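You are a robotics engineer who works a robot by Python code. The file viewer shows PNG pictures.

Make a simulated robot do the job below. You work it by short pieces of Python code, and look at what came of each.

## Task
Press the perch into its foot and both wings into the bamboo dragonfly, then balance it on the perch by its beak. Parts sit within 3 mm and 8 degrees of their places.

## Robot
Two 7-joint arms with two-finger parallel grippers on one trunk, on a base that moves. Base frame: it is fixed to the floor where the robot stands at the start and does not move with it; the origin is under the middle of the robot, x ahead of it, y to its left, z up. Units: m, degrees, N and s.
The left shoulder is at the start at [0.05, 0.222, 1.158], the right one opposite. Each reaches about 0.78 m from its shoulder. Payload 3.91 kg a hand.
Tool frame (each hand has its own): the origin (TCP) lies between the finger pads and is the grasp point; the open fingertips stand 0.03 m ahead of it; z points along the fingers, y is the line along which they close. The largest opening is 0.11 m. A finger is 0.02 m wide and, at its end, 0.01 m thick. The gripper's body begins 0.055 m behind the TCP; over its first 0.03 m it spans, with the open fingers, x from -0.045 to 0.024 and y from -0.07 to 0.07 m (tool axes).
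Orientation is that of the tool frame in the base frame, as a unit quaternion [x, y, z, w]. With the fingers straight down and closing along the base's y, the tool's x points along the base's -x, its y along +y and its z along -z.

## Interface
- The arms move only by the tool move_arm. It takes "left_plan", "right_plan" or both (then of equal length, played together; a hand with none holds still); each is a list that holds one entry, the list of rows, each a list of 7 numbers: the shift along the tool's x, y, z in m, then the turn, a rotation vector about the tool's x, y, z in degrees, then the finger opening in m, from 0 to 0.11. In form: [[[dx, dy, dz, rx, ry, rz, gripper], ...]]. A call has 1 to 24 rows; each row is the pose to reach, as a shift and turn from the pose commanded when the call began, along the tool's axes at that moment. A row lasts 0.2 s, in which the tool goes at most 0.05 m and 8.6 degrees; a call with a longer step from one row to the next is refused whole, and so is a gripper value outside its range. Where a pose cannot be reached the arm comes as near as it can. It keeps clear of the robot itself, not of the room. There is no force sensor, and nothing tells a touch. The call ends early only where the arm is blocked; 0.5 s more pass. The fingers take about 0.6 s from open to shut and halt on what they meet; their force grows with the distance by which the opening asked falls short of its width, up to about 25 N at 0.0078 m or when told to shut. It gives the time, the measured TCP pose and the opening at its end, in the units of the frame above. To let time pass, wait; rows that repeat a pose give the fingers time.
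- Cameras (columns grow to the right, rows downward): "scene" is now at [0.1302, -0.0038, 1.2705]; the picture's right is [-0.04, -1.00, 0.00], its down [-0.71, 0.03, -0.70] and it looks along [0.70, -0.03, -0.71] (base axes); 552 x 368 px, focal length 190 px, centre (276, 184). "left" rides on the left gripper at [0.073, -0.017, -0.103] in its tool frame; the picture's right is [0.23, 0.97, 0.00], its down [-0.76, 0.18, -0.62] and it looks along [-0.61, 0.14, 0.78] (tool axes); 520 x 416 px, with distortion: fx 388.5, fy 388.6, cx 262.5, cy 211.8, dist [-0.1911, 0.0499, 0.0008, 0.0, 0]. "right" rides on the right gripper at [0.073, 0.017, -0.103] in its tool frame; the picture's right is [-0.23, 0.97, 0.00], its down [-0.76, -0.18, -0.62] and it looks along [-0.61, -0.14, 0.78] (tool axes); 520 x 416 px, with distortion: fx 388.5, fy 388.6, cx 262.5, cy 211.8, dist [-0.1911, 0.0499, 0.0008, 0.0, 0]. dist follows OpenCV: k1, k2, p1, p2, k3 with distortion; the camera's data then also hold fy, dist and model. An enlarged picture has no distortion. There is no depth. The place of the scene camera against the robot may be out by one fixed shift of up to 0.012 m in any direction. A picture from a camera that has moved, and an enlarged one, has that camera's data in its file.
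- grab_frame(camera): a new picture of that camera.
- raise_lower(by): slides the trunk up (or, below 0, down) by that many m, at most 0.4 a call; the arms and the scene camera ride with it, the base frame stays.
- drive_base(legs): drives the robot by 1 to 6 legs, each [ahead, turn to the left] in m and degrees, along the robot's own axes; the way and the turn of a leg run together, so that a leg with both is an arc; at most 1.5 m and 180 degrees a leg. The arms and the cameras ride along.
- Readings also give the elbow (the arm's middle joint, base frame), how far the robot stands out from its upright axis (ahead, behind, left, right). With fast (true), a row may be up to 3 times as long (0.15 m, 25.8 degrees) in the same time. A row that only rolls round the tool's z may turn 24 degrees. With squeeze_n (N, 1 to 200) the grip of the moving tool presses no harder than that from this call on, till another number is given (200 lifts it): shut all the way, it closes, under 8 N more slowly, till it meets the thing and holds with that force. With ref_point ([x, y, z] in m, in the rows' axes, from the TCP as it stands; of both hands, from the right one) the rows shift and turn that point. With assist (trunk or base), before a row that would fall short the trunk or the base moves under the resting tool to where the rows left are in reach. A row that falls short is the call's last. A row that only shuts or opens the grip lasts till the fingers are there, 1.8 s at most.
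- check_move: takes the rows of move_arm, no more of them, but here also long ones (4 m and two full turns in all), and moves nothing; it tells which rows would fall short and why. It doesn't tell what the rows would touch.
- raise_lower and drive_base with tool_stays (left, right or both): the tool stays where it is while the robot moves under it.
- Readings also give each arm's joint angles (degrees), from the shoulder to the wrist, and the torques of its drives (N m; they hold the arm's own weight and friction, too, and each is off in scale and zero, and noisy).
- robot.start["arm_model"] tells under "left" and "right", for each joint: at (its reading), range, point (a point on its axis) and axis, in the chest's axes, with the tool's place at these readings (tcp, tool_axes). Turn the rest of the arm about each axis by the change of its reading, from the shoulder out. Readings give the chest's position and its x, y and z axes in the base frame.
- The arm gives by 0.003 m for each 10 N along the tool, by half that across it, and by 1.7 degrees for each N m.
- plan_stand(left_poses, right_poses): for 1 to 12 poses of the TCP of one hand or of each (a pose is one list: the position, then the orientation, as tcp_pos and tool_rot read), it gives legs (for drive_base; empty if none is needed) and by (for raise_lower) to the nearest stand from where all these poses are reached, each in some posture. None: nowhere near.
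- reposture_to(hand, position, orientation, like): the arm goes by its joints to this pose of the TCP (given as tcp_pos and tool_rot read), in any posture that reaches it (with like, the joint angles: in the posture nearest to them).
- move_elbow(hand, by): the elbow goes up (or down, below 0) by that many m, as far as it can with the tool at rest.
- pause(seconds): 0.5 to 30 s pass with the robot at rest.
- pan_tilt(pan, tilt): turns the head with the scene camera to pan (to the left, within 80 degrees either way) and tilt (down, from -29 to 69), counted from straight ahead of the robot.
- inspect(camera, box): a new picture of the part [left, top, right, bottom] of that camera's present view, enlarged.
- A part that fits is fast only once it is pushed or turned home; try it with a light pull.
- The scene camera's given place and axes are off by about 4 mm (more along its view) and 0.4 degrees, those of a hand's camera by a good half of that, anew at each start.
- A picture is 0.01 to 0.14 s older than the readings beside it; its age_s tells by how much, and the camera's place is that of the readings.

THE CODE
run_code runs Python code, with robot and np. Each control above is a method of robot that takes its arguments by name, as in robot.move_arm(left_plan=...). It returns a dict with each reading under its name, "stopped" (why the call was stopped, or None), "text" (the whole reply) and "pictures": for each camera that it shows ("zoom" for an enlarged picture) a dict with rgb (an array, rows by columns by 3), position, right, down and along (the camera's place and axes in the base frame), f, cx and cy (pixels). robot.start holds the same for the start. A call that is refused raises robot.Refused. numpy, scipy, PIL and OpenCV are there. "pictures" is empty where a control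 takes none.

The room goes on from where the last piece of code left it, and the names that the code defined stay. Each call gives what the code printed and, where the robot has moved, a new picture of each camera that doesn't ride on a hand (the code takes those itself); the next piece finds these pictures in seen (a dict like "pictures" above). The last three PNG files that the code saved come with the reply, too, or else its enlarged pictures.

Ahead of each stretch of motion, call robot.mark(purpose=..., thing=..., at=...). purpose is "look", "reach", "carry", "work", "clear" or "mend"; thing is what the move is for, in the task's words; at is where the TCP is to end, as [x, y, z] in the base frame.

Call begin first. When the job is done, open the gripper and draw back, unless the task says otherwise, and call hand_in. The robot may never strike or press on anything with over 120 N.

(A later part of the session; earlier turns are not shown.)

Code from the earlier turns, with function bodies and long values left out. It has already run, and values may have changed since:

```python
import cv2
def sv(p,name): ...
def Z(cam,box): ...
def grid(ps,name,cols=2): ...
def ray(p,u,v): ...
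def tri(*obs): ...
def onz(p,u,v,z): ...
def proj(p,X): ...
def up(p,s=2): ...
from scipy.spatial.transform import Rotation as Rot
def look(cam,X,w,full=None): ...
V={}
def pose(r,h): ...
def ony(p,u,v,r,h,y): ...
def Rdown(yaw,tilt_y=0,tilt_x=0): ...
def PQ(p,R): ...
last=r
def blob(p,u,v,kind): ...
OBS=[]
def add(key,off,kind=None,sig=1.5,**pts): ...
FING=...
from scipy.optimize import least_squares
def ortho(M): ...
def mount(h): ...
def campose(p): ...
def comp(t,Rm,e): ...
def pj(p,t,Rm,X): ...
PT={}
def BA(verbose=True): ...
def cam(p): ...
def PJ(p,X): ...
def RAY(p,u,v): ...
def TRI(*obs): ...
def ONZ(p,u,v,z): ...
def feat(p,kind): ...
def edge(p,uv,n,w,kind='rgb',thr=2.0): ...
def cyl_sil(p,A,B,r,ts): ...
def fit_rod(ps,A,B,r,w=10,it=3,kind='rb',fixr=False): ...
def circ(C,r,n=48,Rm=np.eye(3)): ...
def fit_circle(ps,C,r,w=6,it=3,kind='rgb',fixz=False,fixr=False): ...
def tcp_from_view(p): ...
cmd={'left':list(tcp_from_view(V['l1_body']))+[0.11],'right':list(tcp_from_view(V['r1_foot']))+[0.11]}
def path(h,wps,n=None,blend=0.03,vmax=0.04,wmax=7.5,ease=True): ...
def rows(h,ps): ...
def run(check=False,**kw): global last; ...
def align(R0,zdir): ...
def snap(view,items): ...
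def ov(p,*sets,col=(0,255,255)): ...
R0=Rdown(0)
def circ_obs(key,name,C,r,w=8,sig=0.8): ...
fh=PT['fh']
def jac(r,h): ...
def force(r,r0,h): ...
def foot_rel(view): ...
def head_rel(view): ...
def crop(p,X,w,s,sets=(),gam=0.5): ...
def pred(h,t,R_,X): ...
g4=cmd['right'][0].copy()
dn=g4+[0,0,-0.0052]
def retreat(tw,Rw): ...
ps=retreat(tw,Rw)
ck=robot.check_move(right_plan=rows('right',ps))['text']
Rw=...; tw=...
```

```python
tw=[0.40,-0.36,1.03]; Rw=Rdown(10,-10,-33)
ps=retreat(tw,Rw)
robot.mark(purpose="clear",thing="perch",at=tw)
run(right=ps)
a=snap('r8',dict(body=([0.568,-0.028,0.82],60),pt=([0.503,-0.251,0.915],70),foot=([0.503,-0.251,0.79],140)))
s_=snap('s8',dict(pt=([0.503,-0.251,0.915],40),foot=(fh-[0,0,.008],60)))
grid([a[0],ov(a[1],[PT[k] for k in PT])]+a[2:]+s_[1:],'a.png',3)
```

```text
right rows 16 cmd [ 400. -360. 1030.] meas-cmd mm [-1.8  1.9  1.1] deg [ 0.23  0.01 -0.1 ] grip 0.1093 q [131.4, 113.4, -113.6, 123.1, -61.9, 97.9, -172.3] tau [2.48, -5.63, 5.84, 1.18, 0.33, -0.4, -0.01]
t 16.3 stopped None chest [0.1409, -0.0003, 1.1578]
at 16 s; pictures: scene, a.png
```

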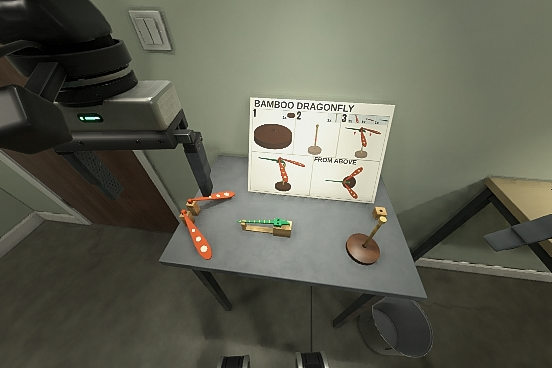

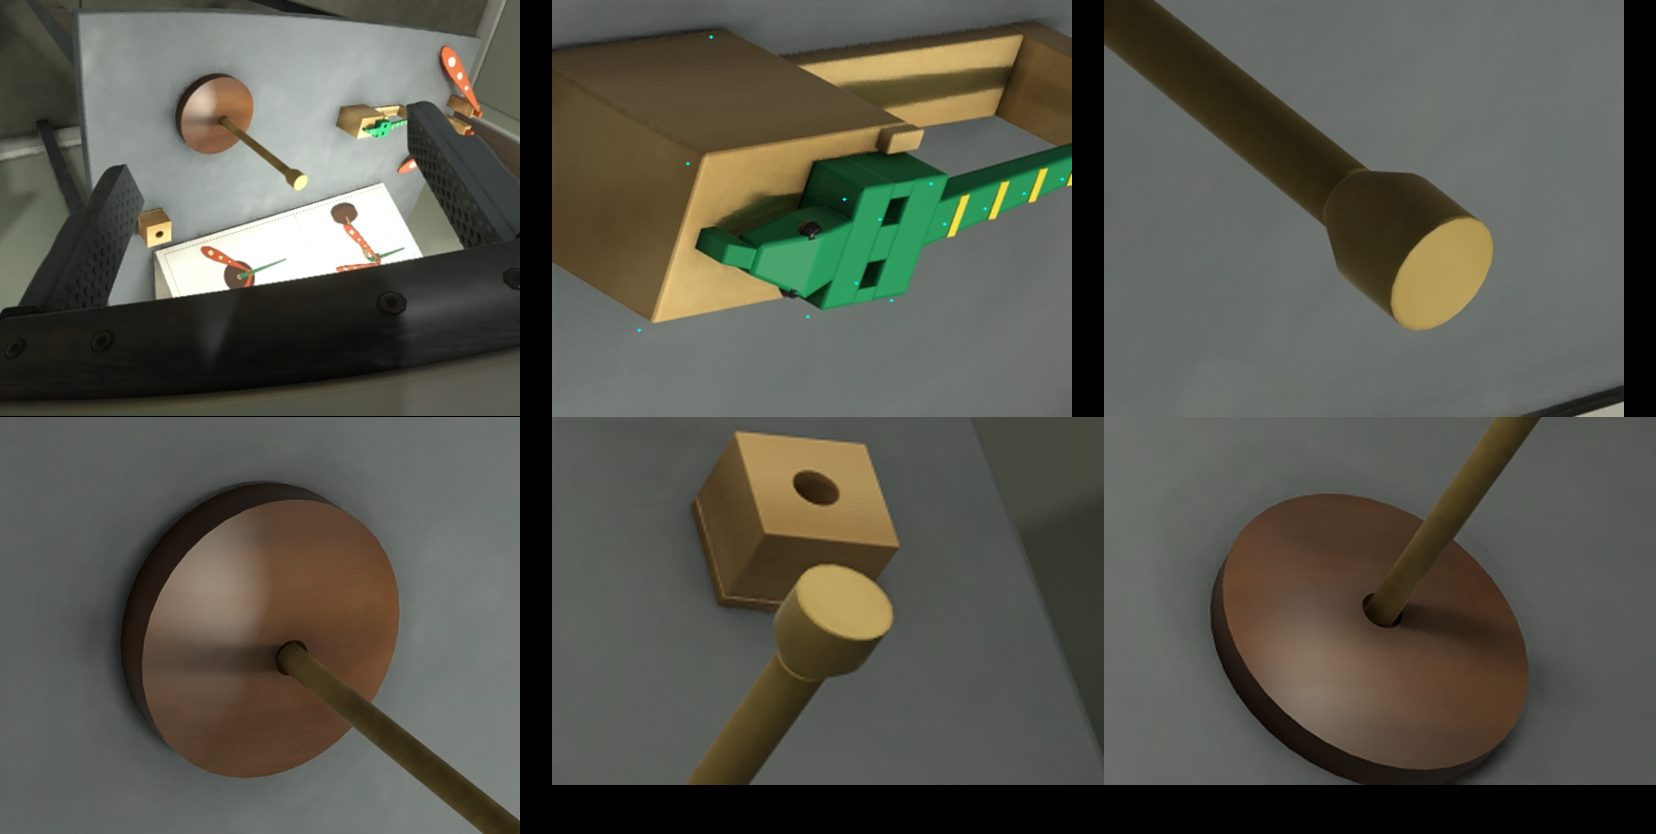

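```python
add('r8_body',(552,0),'stripe',t1=(959,216),t2=(999,200),t3=(1038,185))
add('r8_body',(552,0),hn=(896,210),hf=(871,275),c_fn=(704,155),c_ff=(654,322),cb_rn=(720,29),th_fn=(860,190),th_ff=(823,309),th_rf=(905,292),th_rn=(947,176))
add('r8_pt',(1104,0),pt2=(1442,273)); add('s8_pt',(552,417),pt2=(845,602),ph_nr=(899,546),ph_nl=(765,533),ph_fl=(736,432),ph_fr=(865,444))
a=snap('r8',dict(ph=([0.609,-0.34,0.80],70),w1=(PT['a2'],80),body2=([0.57,0.0,0.82],70)))
s_=snap('s8',dict(body=([0.567,-0.02,0.815],40),w1=([0.52,0.18,0.805],70),w2=([0.66,0.165,0.80],44)))
def auto(key,names,kind,rad=25):
    p=V[key]; im=p['rgb'].astype(int); r_,g,b_=im[...,0],im[...,1],im[...,2]
    m=((r_>110)&(g>105)&(b_<0.62*g)&(g>0.85*r_)&(g<1.25*r_)) if kind=='stripe' else ((g>120)&(g>0.8*r_)&(b_<0.88*g))
    n,lab,stt,cen=cv2.connectedComponentsWithStats(m.astype(np.uint8)); H,W=m.shape
    ok=[k for k in range(1,n) if stt[k,4]>25 and stt[k,0]>1 and stt[k,1]>1 and stt[k,0]+stt[k,2]<W-1 and stt[k,1]+stt[k,3]<H-1]; got={}
    for nm in names:
        q=PJ(p,PT[nm] if isinstance(names,(list,tuple)) else names[nm])
        if not ok: break
        k=min(ok,key=lambda k:np.hypot(*(cen[k]-q)))
        if np.hypot(*(cen[k]-q))<rad: got[nm]=cen[k]
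    return got
def addauto(key,names,kind,rad=25):
    got=auto(key,names,kind,rad); p=V[key]
    for nm,q in got.items(): OBS.append((p['view'],p,nm,q[0],q[1],0.7))
    print(key,{k:(q-PJ(p,PT[k])).round(1).tolist() for k,q in got.items()})
addauto('s8_body',['t1','t2','t3'],'stripe'); addauto('s8_w1',['a1','a2','a3'],'spot'); addauto('s8_w2',['b2','b3'],'spot'); addauto('r8_w1',['a1','a2','a3'],'spot')
BA()
print(fit_circle([V['r8_foot'],V['s8_foot']],PT['frim'],.042,w=10),PT['pt2'])
for k in sorted(PT): print(k,(PT[k]*1e3).round(1),end='; ')
grid([ov(p,[PT[k] for k in PT]) for p in a[1:]+s_[1:]],'a.png',3)
```

```text
s8_body {'t1': [-0.3, 3.1], 't2': [-0.4, 3.4], 't3': [-0.4, 3.3]}
s8_w1 {'a1': [-1.2, 1.9], 'a2': [-1.1, 1.9], 'a3': [-1.0, 2.0]}
s8_w2 {'b2': [-0.8, 1.3], 'b3': [-0.6, 1.1]}
r8_w1 {'a1': [9.0, -6.3], 'a2': [9.0, -6.1], 'a3': [9.3, -6.1]}
rms 0.40221175273401727 fing [ 0.4  0.2  0.5  0.4 -0.7 -0.5 -0.1 -0.  -0.3  0.   0.  -0.1 -0.   0.1
  0.2 -0.3]
[]
s [ 4.98 -2.23  7.29  0.02 -0.01 -0.18]
l [ 0.87  1.57  0.3   0.21 -0.38 -0.08]
r [-0.52 -2.53  2.85  0.16 -0.2   0.12]
l0 [ 0.03  0.09  0.32  0.01 -0.03  0.03]
l1 [-0.03 -0.08 -1.12  0.05 -0.05 -0.03]
r0 [ 0.17  0.05  0.21 -0.   -0.01  0.05]
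r1 [ 0.3  -0.45 -0.32  0.14  0.06 -0.02]
s0 [-0.03 -0.01  0.44  0.04 -0.   -0.01]
s1 [ 0.12  0.42 -1.06 -0.13 -0.01 -0.  ]
r2 [ 0.42  0.18  0.12 -0.01  0.07  0.02]
s2 [-0.05 -0.04 -0.    0.04  0.01  0.02]
r3 [-0.13 -0.07  0.04  0.01 -0.02 -0.01]
r4 [-0.34  0.12  0.06 -0.03 -0.05 -0.02]
s4 [ 0.   -0.08  0.02  0.03 -0.   -0.01]
r8 [-0.37  0.13  0.09 -0.06 -0.08  0.02]
s8 [-0.   -0.28  0.36  0.01  0.   -0.01]
circle fit: n 93 med 0.24
(array([ 0.50285807, -0.25083388,  0.79192593]), np.float64(0.04178450706589692)) [ 0.50271624 -0.25058319  0.92388943]
A_fi [609.6 227.9 839.6]; A_fo [601.9 230.2 837.6]; A_ri [611.2 237.5 839.4]; A_ro [602.7 239.2 838.5]; B_fi [640.3 222.7 837.8]; B_fo [648.  220.8 839.9]; B_ri [641.5 232.2 838.7]; B_ro [650.1 230.9 839.5]; a1 [559.  201.1 814.4]; a2 [538.8 186.2 803.6]; a3 [516.3 169.7 791.6]; b1 [676.  180.2 815.5]; b2 [689.8 159.5 804.9]; b3 [705.  136.3 793.2]; c_ff [574.3 -66.6 819. ]; c_fn [546.6 -61.9 818.5]; cb_fn [546.1 -61.8 778.5]; cb_rn [555.  -13.4 777.1]; fh [ 503.  -251.2  799.4]; frim [ 503.  -251.3  791.2]; ha_ff [614.3 220.9 827.5]; ha_rn [596.9 245.8 827.2]; hb_fn [632.7 217.7 827.2]; hb_rn [636.1 238.9 826.7]; hbb_ff [651.6 213.2 778.6]; hbb_fn [631.8 217.4 777.2]; hf [572.3 -29.1 830.1]; hn [561.2 -27.2 830.4]; ph_fl [ 624.4 -328.6  805.9]; ph_fr [ 619.8 -356.   805.8]; ph_nl [ 597.6 -324.   805.6]; ph_nr [ 592.9 -351.2  805.6]; phb_nr [ 592.6 -351.5  779. ]; pt [ 609.  -340.   921.4]; pt2 [ 502.7 -250.6  923.9]; t1 [570.8  -4.5 826.3]; t2 [573.3   9.3 823.8]; t3 [575.7  23.1 821.2]; t4 [578.1  36.9 818.7]; t5 [580.4  50.7 816.3]; t6 [582.9  64.5 813.8]; t7 [585.2  78.3 811.2]; th_ff [575.1 -39.5 830.1]; th_fn [555.2 -36.4 829.6]; th_rf [578.7 -19.1 830.2]; th_rn [558.5 -15.8 830. ]; tl [496.2 286.5 774.5]; tr [ 384.6 -361.6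  776.4];
at 16 s; pictures: a.png
```

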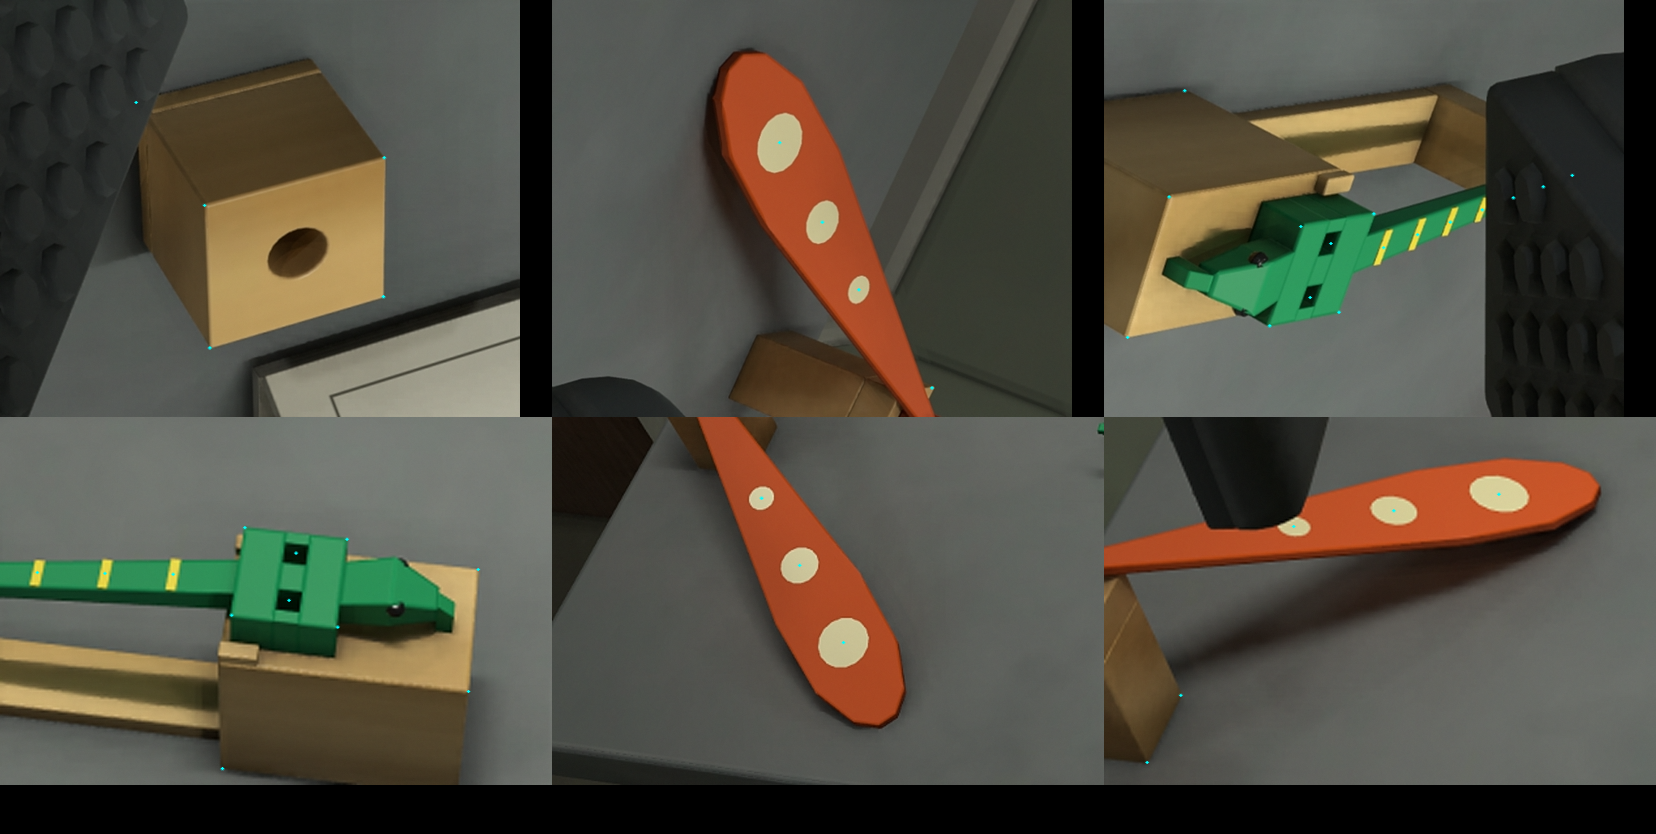

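```python
a=snap('l8',dict(w1=([0.52,0.18,0.80],120),w2=([0.675,0.15,0.80],90),tail=([0.572,0.05,0.82],90)))
addauto('l8_w1',['a1','a2','a3'],'spot'); addauto('l8_w2',['b1','b2','b3'],'spot'); addauto('l8_tail',['t3','t4','t5','t6','t7'],'stripe')
BA(False)
t,R_=tcp_from_view(a[1]); print(t,(R_*Rdown(0).inv()).as_rotvec(degrees=True),last['left_tcp_pos'],last['left_tool_rot'])
cmd['left']=[t,R_,0.11]
cB=np.mean([PT['B_'+k] for k in ('fi','fo','ri','ro')],0); cA=np.mean([PT['A_'+k] for k in ('fi','fo','ri','ro')],0)
RL=Rdown(-10); pre=cB+[0,0,0.048]
ps=path('left',[(pre+[-0.01,-0.005,0.07],RL,0.04),(pre,RL,0.03)],blend=0.05)
ck=robot.check_move(left_plan=rows('left',ps))['text']; print(ck)
if ck.startswith('every'):
    robot.mark(purpose="reach",thing="far wing",at=list(map(float,cB+[0,0,0.026])))
    run(left=ps)
    a=snap('l9',dict(B=(cB-[0,0,.006],110),A=(cA-[0,0,.006],110),w2=(PT['b2'],150)))
    s_=snap('s9',dict(root=([0.625,0.23,0.835],40),w1=([0.52,0.18,0.805],70),w2=([0.66,0.165,0.80],44)))
    grid([a[0]]+[ov(p,[PT[k] for k in PT]) for p in a[1:]+s_[1:2]],'a.png',3)
```

```text
l8_w1 {'a1': [3.9, -9.2], 'a2': [4.1, -9.4], 'a3': [4.3, -9.6]}
l8_w2 {'b1': [5.3, -11.8], 'b2': [5.5, -11.7], 'b3': [5.7, -11.4]}
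l8_tail {'t3': [6.3, -12.2], 't4': [6.1, -12.2], 't5': [6.1, -12.0], 't6': [6.0, -12.1], 't7': [5.9, -12.0]}
[0.45558257 0.13602383 1.10890575] [ 0.01504715  0.08143533 -0.16434725] [0.4554, 0.1364, 1.1106] [0.0, 1.0, 0.0, 0.0]
every row is in reach
left rows 12 cmd [644.5 226.7 886.5] meas-cmd mm [-0.5  2.5  0.6] deg [0.24 0.09 0.13] grip 0.0297 q [85.9, 41.9, -98.9, 84.9, 87.9, -78.5, 33.6] tau [10.56, 0.83, 5.75, 0.14, -0.15, 0.07, 0.06]
t 18.9 stopped None chest [0.1414, 0.0003, 1.1564]
at 19 s; pictures: scene, a.png
```

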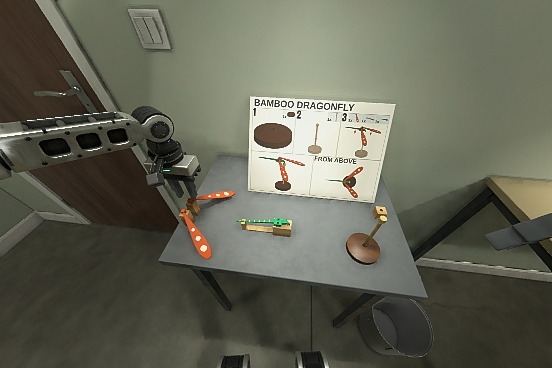

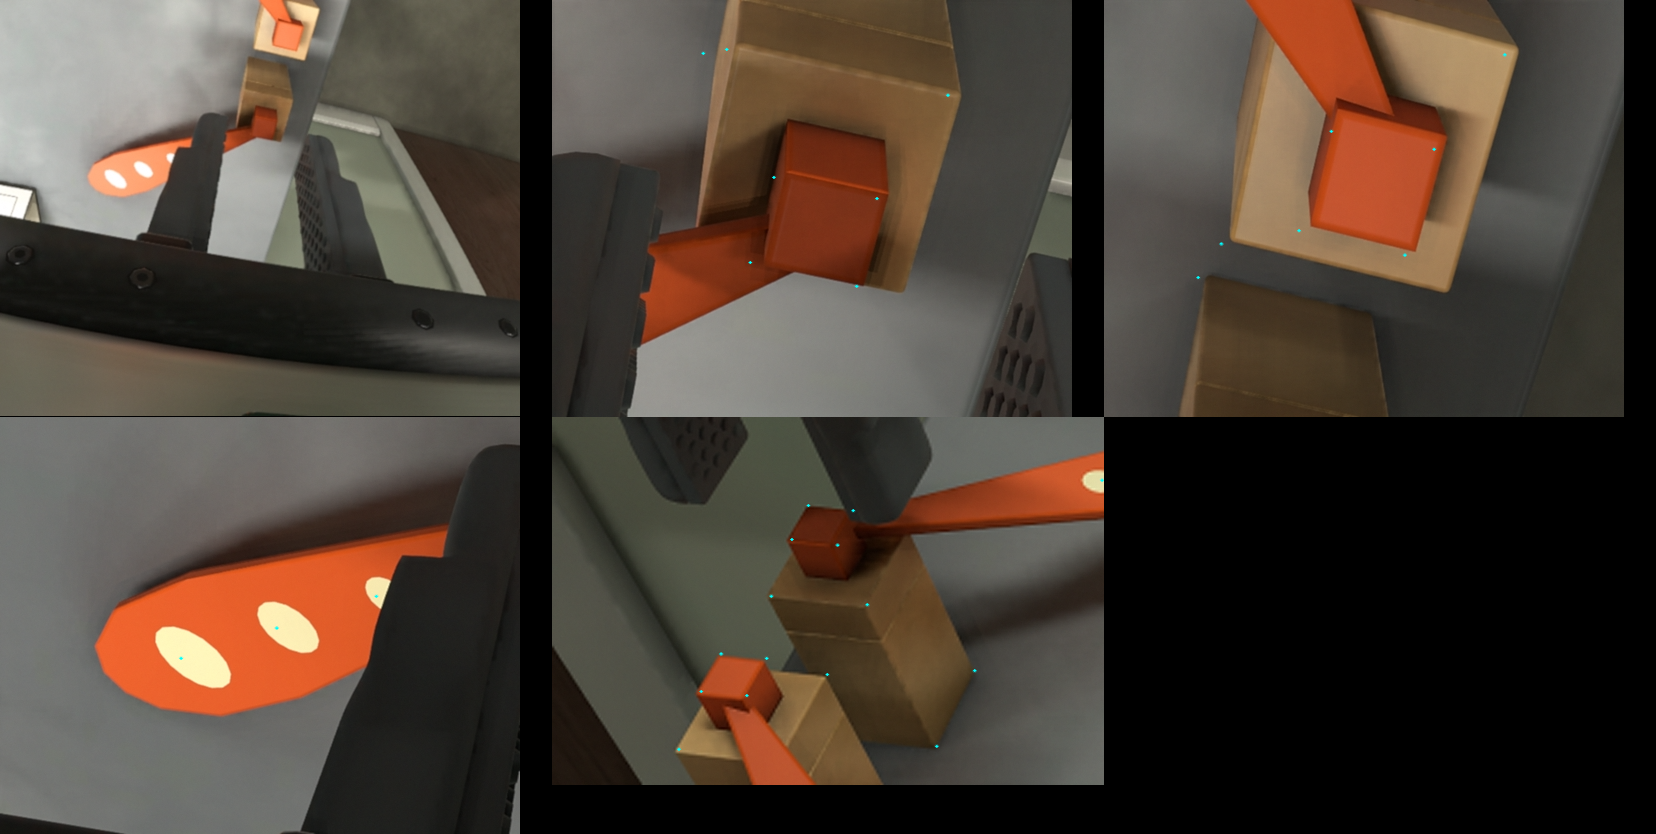

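```python
add('l9_B',(552,0),B_fi=(784,171),B_ri=(888,192),B_ro=(867,286),B_fo=(764,265),hb_fn=(737,45),hb_rn=(960,94))
add('l9_A',(1104,0),A_fo=(1336,112),A_ro=(1446,136),A_ri=(1417,251),A_fi=(1310,226),ha_rn=(1518,50),ha_ff=(1231,239),hbb_fn=(1206,276))
addauto('l9_w2',['b2','b3'],'spot'); addauto('s9_w1',['a1','a2','a3'],'spot'); addauto('s9_w2',['b1','b2','b3'],'spot')
add('s9_root',(552,417),hb_fn=(866,605),hb_rn=(769,597),ha_ff=(826,676),ha_rn=(677,750),hbb_fn=(936,747),hbb_ff=(974,671))
BA()
for k in sorted(PT):
    if k[0] in 'ABabh': print(k,(PT[k]*1e3).round(1),end='; ')
t,R_=tcp_from_view(V['l9_B']); print('\n',(t-cmd['left'][0])*1e3,(R_*cmd['left'][1].inv()).as_rotvec(degrees=True))
a=snap('l9',dict(B2=(cB-[0,0,.006],70),A2=(cA-[0,0,.006],70)))
grid([crop(a[1],cB-[0,0,.004],330,2.4,gam=0.6),crop(a[2],cA-[0,0,.004],330,2.4,gam=0.8)],'a.png')
grid([crop(V['l1_root'],cA-[0,0,.004],160,5,gam=0.8),crop(V['l1_root'],cB-[0,0,.004],160,5,gam=0.8)],'b.png')
```

```text
l9_w2 {'b2': [11.3, -0.7], 'b3': [11.9, -1.0]}
s9_w1 {'a1': [-1.4, 1.4], 'a2': [-1.2, 1.3], 'a3': [-1.2, 1.5]}
s9_w2 {'b1': [-1.5, 1.4], 'b2': [-1.4, 0.9], 'b3': [-1.2, 0.8]}
rms 0.434259319605735 fing [ 0.5  0.1  0.6  0.2 -0.7 -0.4 -0.1  0.  -0.3 -0.   0.  -0.1 -0.2  0.2
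  0.1 -0.2]
[('l0', 'A_fo', [-2.6, -0.6])]
s [ 4.39 -2.67  7.28 -0.07 -0.   -0.22]
l [ 0.85  1.41  0.25  0.14 -0.38 -0.13]
r [-0.59 -2.35  2.77  0.22 -0.17  0.1 ]
l0 [ 0.13 -0.12  0.48  0.09  0.02  0.05]
l1 [ 0.13 -0.61 -0.99  0.1   0.01 -0.03]
r0 [ 0.18  0.01  0.06 -0.   -0.01  0.02]
r1 [ 0.42 -0.48 -0.27  0.14  0.06 -0.04]
s0 [-0.06 -0.16  0.32  0.03 -0.   -0.01]
s1 [ 0.1   0.58 -1.12 -0.12 -0.01 -0.  ]
r2 [ 0.51  0.2   0.13 -0.01  0.08  0.03]
s2 [-0.07 -0.02 -0.03  0.03  0.01  0.02]
r3 [-0.02 -0.12  0.05  0.02 -0.01 -0.  ]
r4 [-0.29  0.07  0.04 -0.02 -0.05 -0.02]
s4 [-0.   -0.06  0.02  0.02 -0.   -0.01]
r8 [-0.61  0.18  0.06 -0.06 -0.09  0.04]
s8 [-0.02 -0.16  0.36  0.01 -0.   -0.01]
l8 [-0.19  0.71 -0.25 -0.12 -0.03 -0.04]
l9 [-0.26  0.18  0.06 -0.03 -0.12 -0.01]
s9 [ 0.08 -0.13  0.14  0.01  0.01 -0.01]
A_fi [609.  228.4 839.3]; A_fo [599.9 230.  839.2]; A_ri [610.7 238.  839.1]; A_ro [601.3 239.4 839. ]; B_fi [639.4 223.  838. ]; B_fo [648.3 221.6 838.7]; B_ri [640.5 232.6 838.7]; B_ro [649.9 231.4 839. ]; a1 [558.4 201.5 814.1]; a2 [538.3 186.7 803.3]; a3 [515.7 170.1 791.3]; b1 [676.1 181.  814.4]; b2 [690.3 160.4 803.3]; b3 [705.7 137.2 791.4]; ha_ff [613.6 221.4 827.3]; ha_rn [596.4 246.3 826.9]; hb_fn [632.1 218.2 826.9]; hb_rn [636.  239.5 825.9]; hbb_ff [651.9 214.1 777.1]; hbb_fn [631.6 217.9 776.5]; hf [572.1 -28.7 829.6]; hn [561.  -26.7 829.8]; 
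 [-0.35299176 -0.04661316 -1.11547689] [ 0.19458069  0.27017319 -0.02303512]
at 19 s; pictures: a.png, b.png
```

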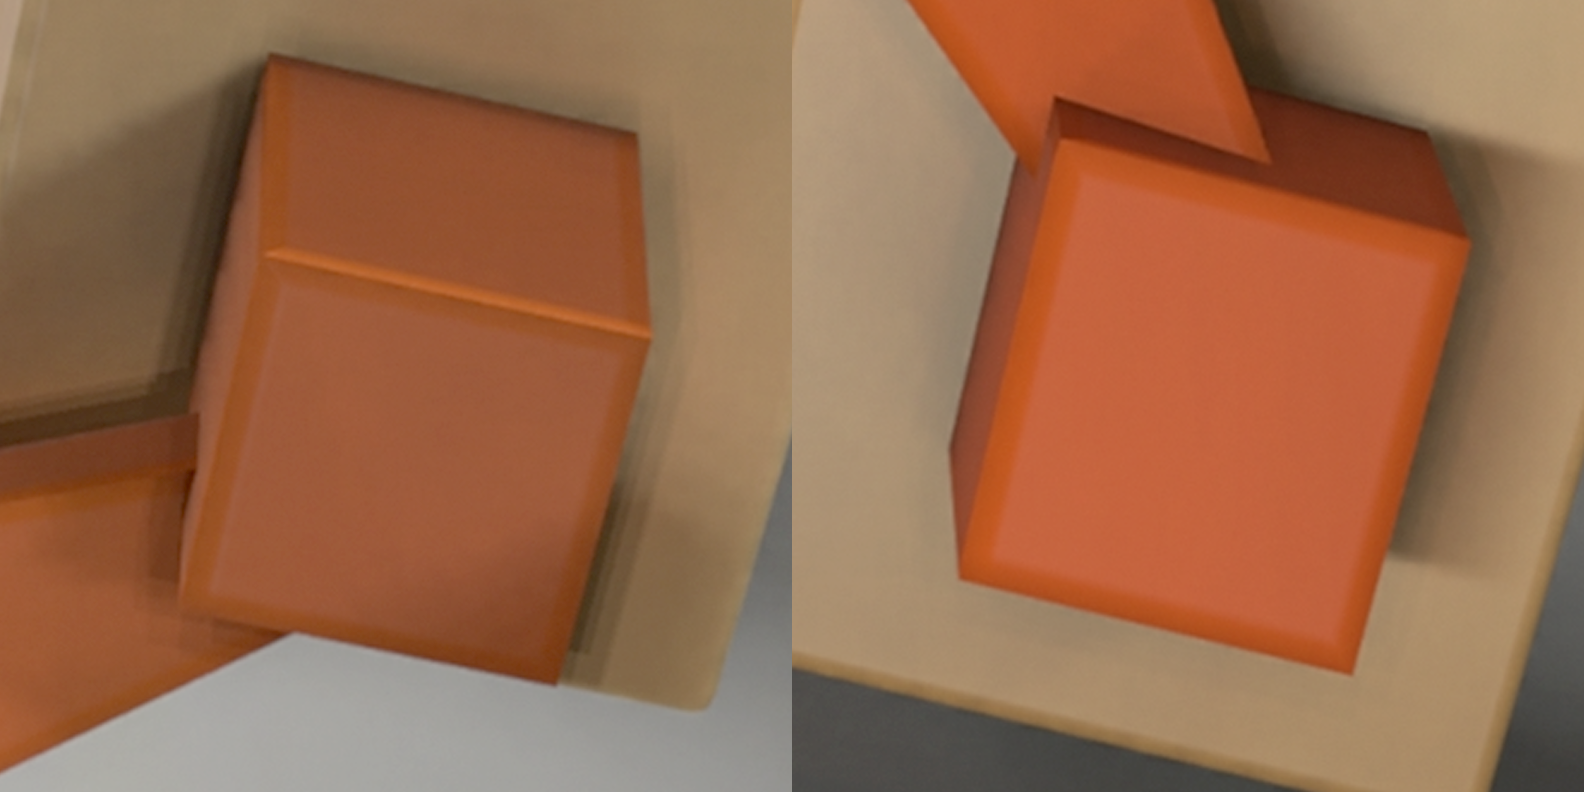

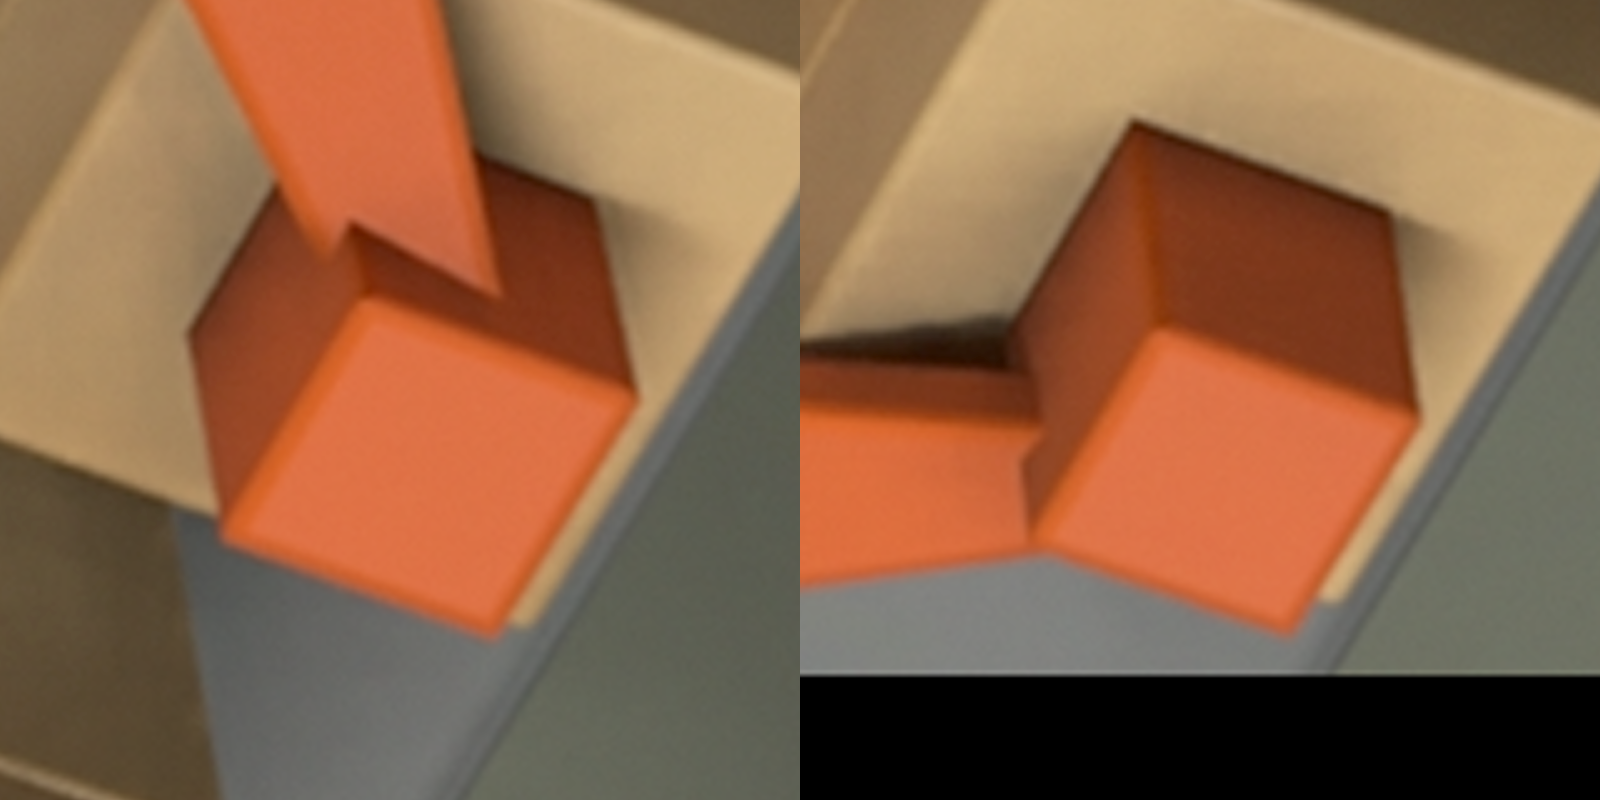

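```python
def uncrop(p,X,w,s,off,pts):
    u,v=PJ(p,X); return [(p,k,(x-off[0])/s+u-w/2,(y-off[1])/s+v-w/2,0.7) for k,(x,y) in pts.items()]
oA=uncrop(V['l9_A2'],cA-[0,0,.004],330,2.4,(792,0),dict(fo_t=(1063,138),ro_t=(1471,238),ri_t=(1354,675),fi_t=(960,579),fi_b=(950,448),ro_b=(1426,131),bc=(1057,96),bo=(1271,163),bf=(1033,175)))
oA+=uncrop(V['l1_root'],cA-[0,0,.004],160,5,(0,0),dict(fo_t=(368,295),ro_t=(638,400),ri_t=(500,642),fi_t=(222,541),fi_b=(189,334),ro_b=(595,200),bc=(350,220),bo=(502,298),bf=(327,260)))
oB=uncrop(V['l9_B2'],cB-[0,0,.004],330,2.4,(0,0),dict(fi_b=(271,53),ri_b=(637,133),ri_t=(652,338),ro_t=(557,685),fo_t=(179,603),fi_t=(268,252)))
oB+=uncrop(V['l1_root'],cB-[0,0,.004],160,5,(800,0),dict(fi_t=(1161,322),ri_t=(1420,415),ro_t=(1296,638),fo_t=(1030,543),fi_b=(1133,119),ri_b=(1392,212),bf=(1044,428),bc=(1022,462)))
for o in OBS:
    if o[2] in ('a1','a2','a3'): oA.append((o[1],'s'+o[2][1],o[3],o[4],0.7))
    if o[2] in ('b1','b2','b3'): oB.append((o[1],'s'+o[2][1],o[3],o[4],0.7))
    if o[0]=='s1' and o[2][:2] in ('A_','B_'): (oA if o[2][0]=='A' else oB).append((o[1],o[2][2:]+'_t',o[3],o[4],1.5))
def wmodel(sh,sg):
    w,l,h=sh[:3]; M={}
    for a_,y in (('f',-l/2),('r',l/2)):
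        for b_,x in (('o',w/2),('i',-w/2)):
            M[a_+b_+'_t']=[x,y,h]; M[a_+b_+'_b']=[x,y,0]
    M['bc']=[w/2,-l/2,sh[3]]; M['bo']=[w/2,sh[4],sh[5]]; M['bf']=[sh[6],-l/2,sh[7]]
    for i in range(3): M['s%d'%(i+1)]=sh[8+3*i:11+3*i]
    return {k:np.array(v)*[sg,1,1]*1e-3 for k,v in M.items()}
def P6(x): return x[:3]*1e-3,Rot.from_euler('xyz',x[3:6],degrees=True)
def res(x):
    o=[]
    for ob,xx,sg in ((oA,x[:6],-1),(oB,x[6:12],1)):
        t,R_=P6(xx); M=wmodel(x[12:],sg)
        o+=[(PJ(p,t+R_.apply(M[k]))-[u,v])/s for p,k,u,v,s in ob]
    return np.concatenate(o)
x0=np.array([605,234,827,0,0,-10,644.5,227,826.6,0,0,-10, 9.3,9.7,12,7.3,0.5,9,2.5,8, 40,-40,-13,57,-58,-24,77,-78,-36.])
s=least_squares(res,x0,loss='soft_l1',f_scale=2); print(s.x[:6].round(2),s.x[6:12].round(2),s.x[12:].round(2),s.fun.std())
WSH=s.x[12:].copy(); WA=s.x[:6].copy(); WB=s.x[6:12].copy()
tv=np.polyfit([PT['t%d'%i][1] for i in range(1,8)],[PT['t%d'%i][0] for i in range(1,8)],1); print('body yaw',-np.degrees(np.arctan(tv[0])))
```

```text
[ 6.0502e+02  2.3388e+02  8.2776e+02 -4.2000e-01  1.1000e-01 -9.7400e+00] [ 6.4400e+02  2.2706e+02  8.2801e+02 -1.6000e-01  1.9000e-01 -1.0030e+01] [  9.55   9.55  11.68   7.18   0.3    8.63   3.08   7.17  40.27 -39.52
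 -14.29  57.61 -57.49 -25.07  77.06 -77.62 -37.17] 0.8486923537850669
body yaw -9.772508520977986
at 19 s; pictures: none, as the robot has not moved
```

```python
RL=Rot.from_rotvec([-0.2,-0.2,0],degrees=True)*Rdown(-9.9)
gB=np.array([0.64435,0.2271,0.8668])
ps=path('left',[(gB,RL,0.016)],n=4)
run(left=ps)
def wing_pts(x,sg):
    t,R_=P6(x); return {k:t+R_.apply(v) for k,v in wmodel(WSH,sg).items()}
def tips(view,g):
    t,R_=tcp_from_view(V[view+'_full']); return t+R_.apply([[x,y*g/2,0.03] for x in (-.0095,.0095) for y in (-1,1)])
a=snap('l10',dict(B=(cB-[0,0,.004],90),w2=(PT['b2'],150),A=(cA-[0,0,.006],110)))
s_=snap('s10',dict(root=([0.64,0.23,0.84],24),w2=([0.66,0.165,0.80],44),w1=([0.52,0.18,0.805],70)))
addauto('s10_w1',['a1','a2','a3'],'spot'); addauto('s10_w2',['b1','b2','b3'],'spot'); addauto('l10_w2',['b2','b3'],'spot')
W_=list(wing_pts(WB,1).values())
grid([crop(a[1],cB-[0,0,.004],400,2,[W_,tips('l10',0.016)],gam=0.6),crop(s_[1],cB,300,2.66,[W_,tips('l10',0.016)],gam=0.6)],'a.png')
grid([a[0],ov(a[3],list(wing_pts(WA,-1).values()))],'b.png')
```

```text
left rows 4 cmd [644.4 227.1 866.8] meas-cmd mm [ 0.1  1.7 -0.2] deg [-0.06 -0.12 -0.08] grip 0.0158 q [83.6, 41.8, -99.1, 84.0, 86.5, -75.8, 33.3] tau [9.73, 2.21, 5.44, -0.08, -0.24, 0.11, 0.08]
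t 20.4 stopped None chest [0.1413, -0.0, 1.1565]
s10_w1 {'a1': [-0.6, 0.5], 'a2': [-0.6, 0.6], 'a3': [-0.6, 0.8]}
s10_w2 {'b1': [-3.6, -1.1], 'b2': [-3.6, -1.1], 'b3': [-3.5, -1.3]}
l10_w2 {'b2': [14.6, 6.4], 'b3': [13.7, 5.4]}
at 20 s; pictures: scene, a.png, b.png
```

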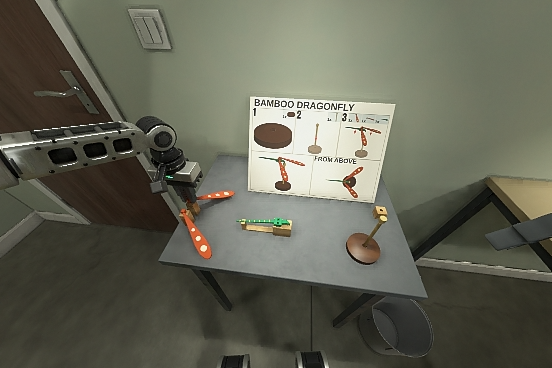

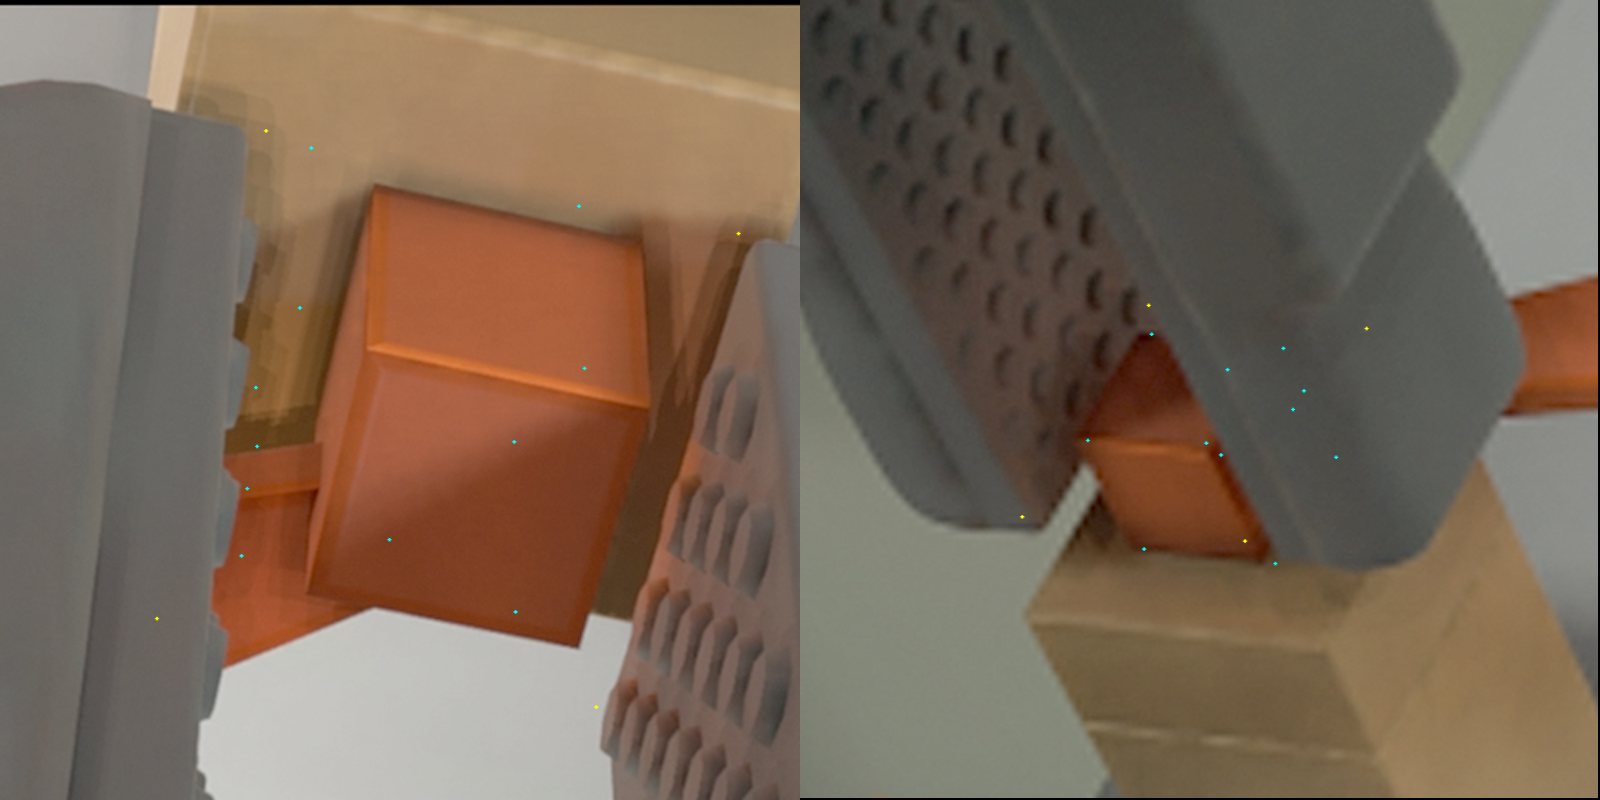

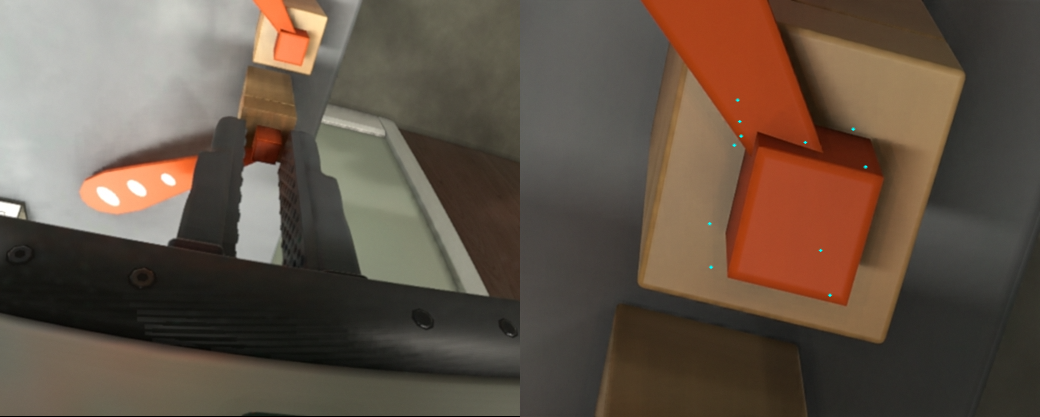

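```python
OBS[:]=[o for o in OBS if not (o[0] in ('s10','l10') and o[2] in ('b1','b2','b3'))]
FING[:]=[(h,p,(np.sign(X[0])*0.0097,np.sign(X[1])*0.0558,0.03),u,v) for h,p,X,u,v in FING]
for p,k,u,v,_ in uncrop(V['l10_B'],cB-[0,0,.004],400,2,(0,0),dict(l=(246,127),r=(755,240))):
    FING.append(('left',p,(0.0097,(-1 if k=='l' else 1)*0.00875,0.03),u,v))
oB10=uncrop(V['l10_B'],cB-[0,0,.004],400,2,(0,0),dict(fi_b=(375,184),ri_b=(641,243),ri_t=(650,407),ro_t=(579,648),fo_t=(307,592),fi_t=(367,345)))
add('l10_A',(520,0),A_fo=(756,146),A_ro=(882,175),A_ri=(847,305),A_fi=(728,276),ha_rn=(965,72),ha_ff=(638,285),hbb_fn=(617,304))
BA()
for k,q in auto('l10_w2',['b1','b2','b3'],'spot',40).items(): oB10.append((V['l10_w2'],'s'+k[1],q[0],q[1],0.7))
for k,q in auto('s10_w2',['b1','b2','b3'],'spot',40).items(): oB10.append((V['s10_w2'],'s'+k[1],q[0],q[1],0.7))
def refit_model():
    global WSH,WA,WB
    def res(x):
        o=[]
        for ob,xx,sg in ((oA,x[:6],-1),(oB,x[6:12],1)):
            t,R_=P6(xx); M=wmodel(x[12:],sg)
            o+=[(PJ(p,t+R_.apply(M[k]))-[u,v])/s for p,k,u,v,s in ob]
        return np.concatenate(o)
    s=least_squares(res,np.r_[WA,WB,WSH],loss='soft_l1',f_scale=2); WSH=s.x[12:].copy(); WA=s.x[:6].copy(); WB=s.x[6:12].copy()
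    print('A',WA.round(2).tolist(),'B',WB.round(2).tolist(),'shape',WSH.round(2).tolist(),s.fun.std().round(2))
refit_model()
def fit_wing(ob,x0,sg):
    M=wmodel(WSH,sg)
    def res(x):
        t,R_=P6(x); return np.concatenate([(PJ(p,t+R_.apply(M[k]))-[u,v])/s for p,k,u,v,s in ob])
    s=least_squares(res,x0,loss='soft_l1',f_scale=2); print('wing',s.x.round(2).tolist(),'rms',s.fun.std().round(2),len(ob)); return s.x
np.set_printoptions(suppress=True)
xB=fit_wing(oB10,WB,1)
t,R_=tcp_from_view(V['l10_B']); print('tcp-cmd',(t-cmd['left'][0])*1e3,(R_*cmd['left'][1].inv()).as_rotvec(degrees=True))
for x in (WB,xB):
    tt,RR=P6(x); print('cube top centre in tool',R_.inv().apply(tt+RR.apply([0,0,WSH[2]*1e-3])-t)*1e3)
```

```text
rms 0.4369712913210045 fing [ 0.4  0.1  0.4  0.5 -0.7 -0.4 -0.3  0.2 -0.6 -0.1 -0.1  0.1 -0.  -0.
  0.2 -0.1  0.1 -0.   0.2 -0.3]
[('l0', 'A_fo', [-2.7, -0.6])]
s [ 4.64 -3.24  5.11 -0.05 -0.06 -0.18]
l [ 0.6   1.57 -1.95  0.09 -0.28 -0.1 ]
r [-0.75 -2.09  0.78  0.21 -0.12  0.13]
l0 [ 0.15 -0.12  0.42  0.09  0.03  0.06]
l1 [ 0.21 -0.56 -1.09  0.09  0.02 -0.02]
r0 [ 0.12 -0.01  0.11  0.01 -0.02  0.02]
r1 [ 0.33 -0.47 -0.25  0.14  0.05 -0.04]
s0 [-0.05 -0.14  0.31  0.02 -0.   -0.01]
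s1 [ 0.1   0.59 -1.13 -0.12 -0.02 -0.  ]
r2 [ 0.5   0.22  0.15 -0.02  0.08  0.03]
s2 [-0.08 -0.02 -0.02  0.03  0.    0.02]
r3 [-0.01 -0.08  0.09  0.01 -0.   -0.  ]
r4 [-0.28  0.09  0.04 -0.02 -0.05 -0.02]
s4 [-0.01 -0.06  0.02  0.02 -0.01 -0.01]
r8 [-0.36  0.12  0.09 -0.05 -0.05  0.05]
s8 [-0.03 -0.15  0.34  0.01 -0.   -0.01]
l8 [-0.12  0.75 -0.34 -0.14 -0.02 -0.04]
l9 [ 0.13  0.47 -0.08 -0.04 -0.07  0.  ]
s9 [ 0.08 -0.13  0.13  0.01  0.01 -0.01]
l10 [-0.65 -0.39  0.3   0.02 -0.04 -0.01]
s10 [ 0.02 -0.03  0.03  0.02  0.01 -0.  ]
A [604.08, 234.39, 829.95, -0.29, 0.12, -9.69] B [643.12, 227.62, 830.11, -0.03, 0.23, -9.98] shape [9.56, 9.55, 11.66, 7.18, 0.3, 8.62, 3.08, 7.18, 40.32, -39.55, -14.25, 57.68, -57.53, -25.02, 77.16, -77.67, -37.1] 0.81
wing [643.63, 228.55, 830.12, 0.04, 0.24, -10.07] rms 0.71 12
tcp-cmd [ 0.58123528  0.36311845 -1.81745918] [-0.15660116  0.06122763 -0.18117047]
cube top centre in tool [ 1.83996752 -0.02271006 23.20738606]
cube top centre in tool [ 1.50609555  0.96320129 23.18580875]
at 20 s; pictures: none, as the robot has not moved
```

```python
gB=cmd['left'][0]+[-0.0008,0.0001,0.0029]
run(left=[(gB,RL,0.016),(gB,RL,0.016),(gB,RL,0.0)])
a=snap('l11',dict(B=(cB-[0,0,.002],90),w2=(PT['b2'],150),A=(cA-[0,0,.004],110)))
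s_=snap('s11',dict(root=([0.64,0.23,0.84],24),w2=([0.66,0.165,0.80],44),w1=([0.52,0.18,0.805],70)))
addauto('s11_w1',['a1','a2','a3'],'spot')
W_=list(wing_pts(WB,1).values())
grid([crop(a[1],cB-[0,0,.002],400,2,[W_,tips('l11',0.0102)],gam=0.6),crop(s_[1],cB,300,2.66,[W_,tips('l11',0.0102)],gam=0.6)],'a.png')
grid([a[0],ov(a[3],list(wing_pts(WA,-1).values()))],'b.png')
```

```text
left rows 3 cmd [643.6 227.2 869.7] meas-cmd mm [-0.6  1.1  1.1] deg [ 0.07 -0.02  0.03] grip 0.0093 q [83.8, 42.1, -98.9, 84.6, 86.6, -76.2, 33.5] tau [10.7, 1.19, 5.51, -0.27, -0.04, 0.0, 0.01]
t 21.4 stopped None chest [0.1414, 0.0002, 1.1564]
s11_w1 {'a1': [-0.4, 0.8], 'a2': [-0.4, 0.8], 'a3': [-0.3, 0.9]}
at 21 s; pictures: scene, a.png, b.png
```

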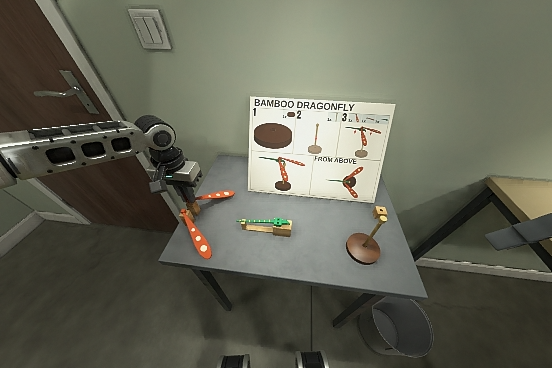

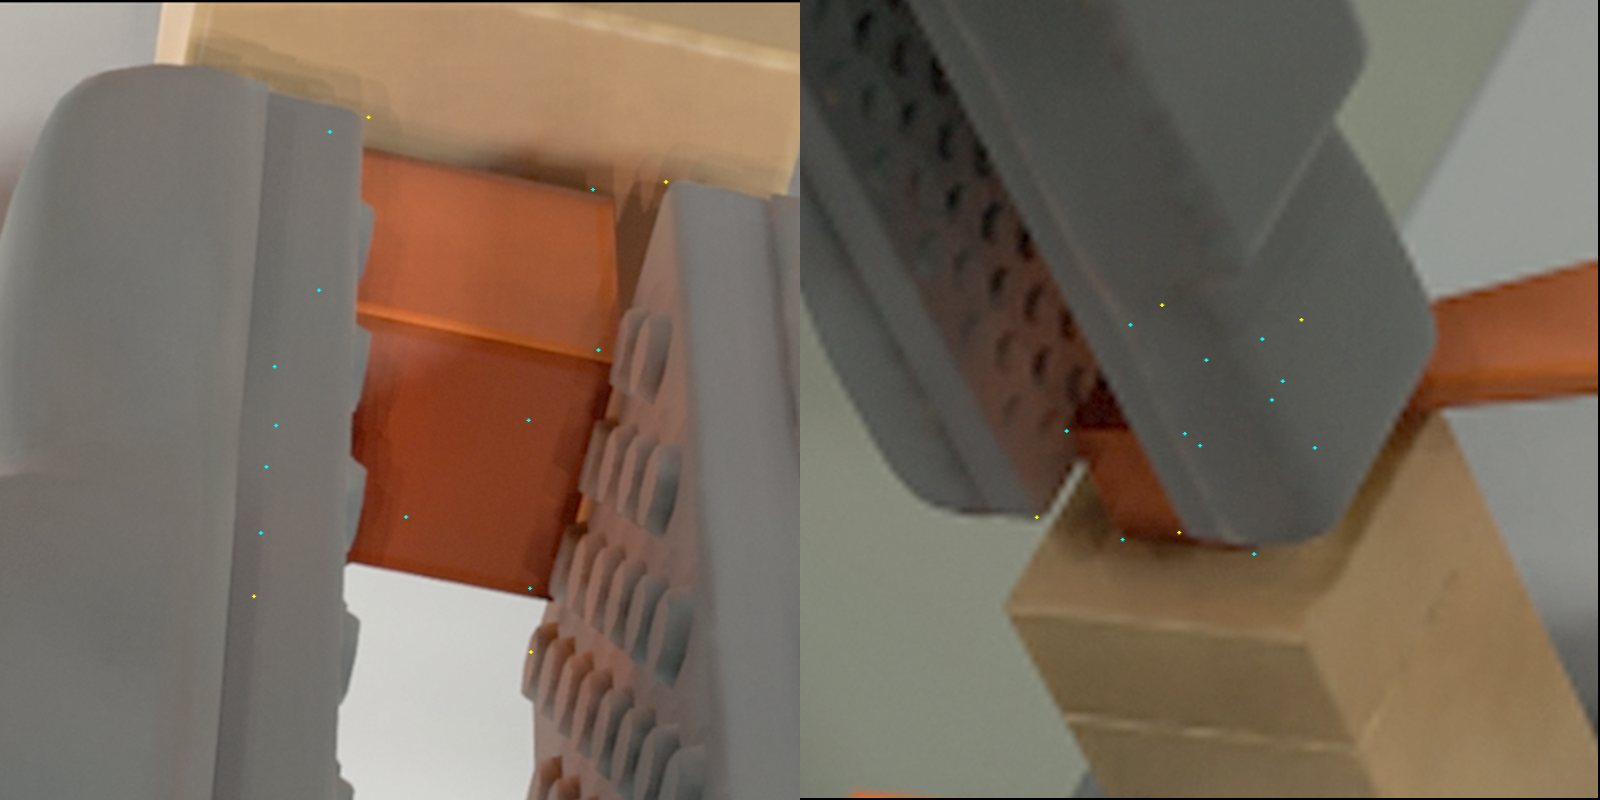

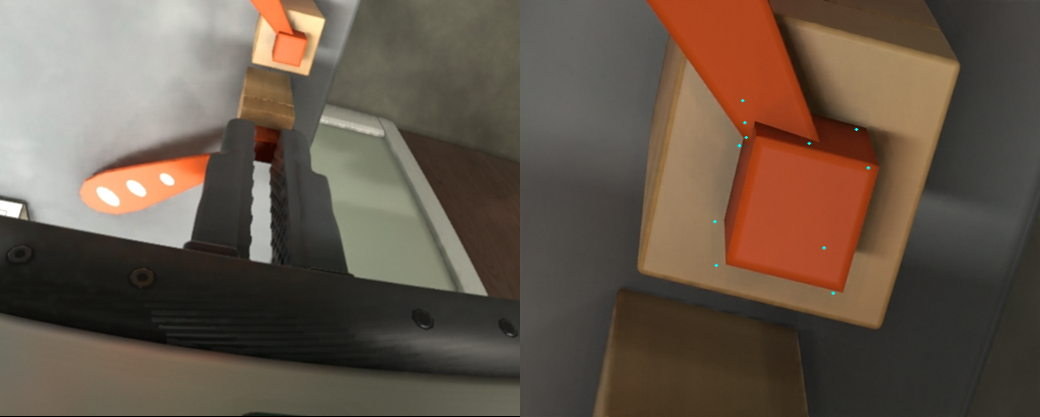

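```python
add('l11_A',(520,0),A_fo=(754,134),A_ro=(879,163),A_ri=(843,292),A_fi=(726,263),ha_rn=(959,62),ha_ff=(638,270),hbb_fn=(619,289))
BA(False)
ob=uncrop(V['l11_B'],cB-[0,0,.002],400,2,(0,0),{})
```

```text
at 21 s; pictures: none, as the robot has not moved
```

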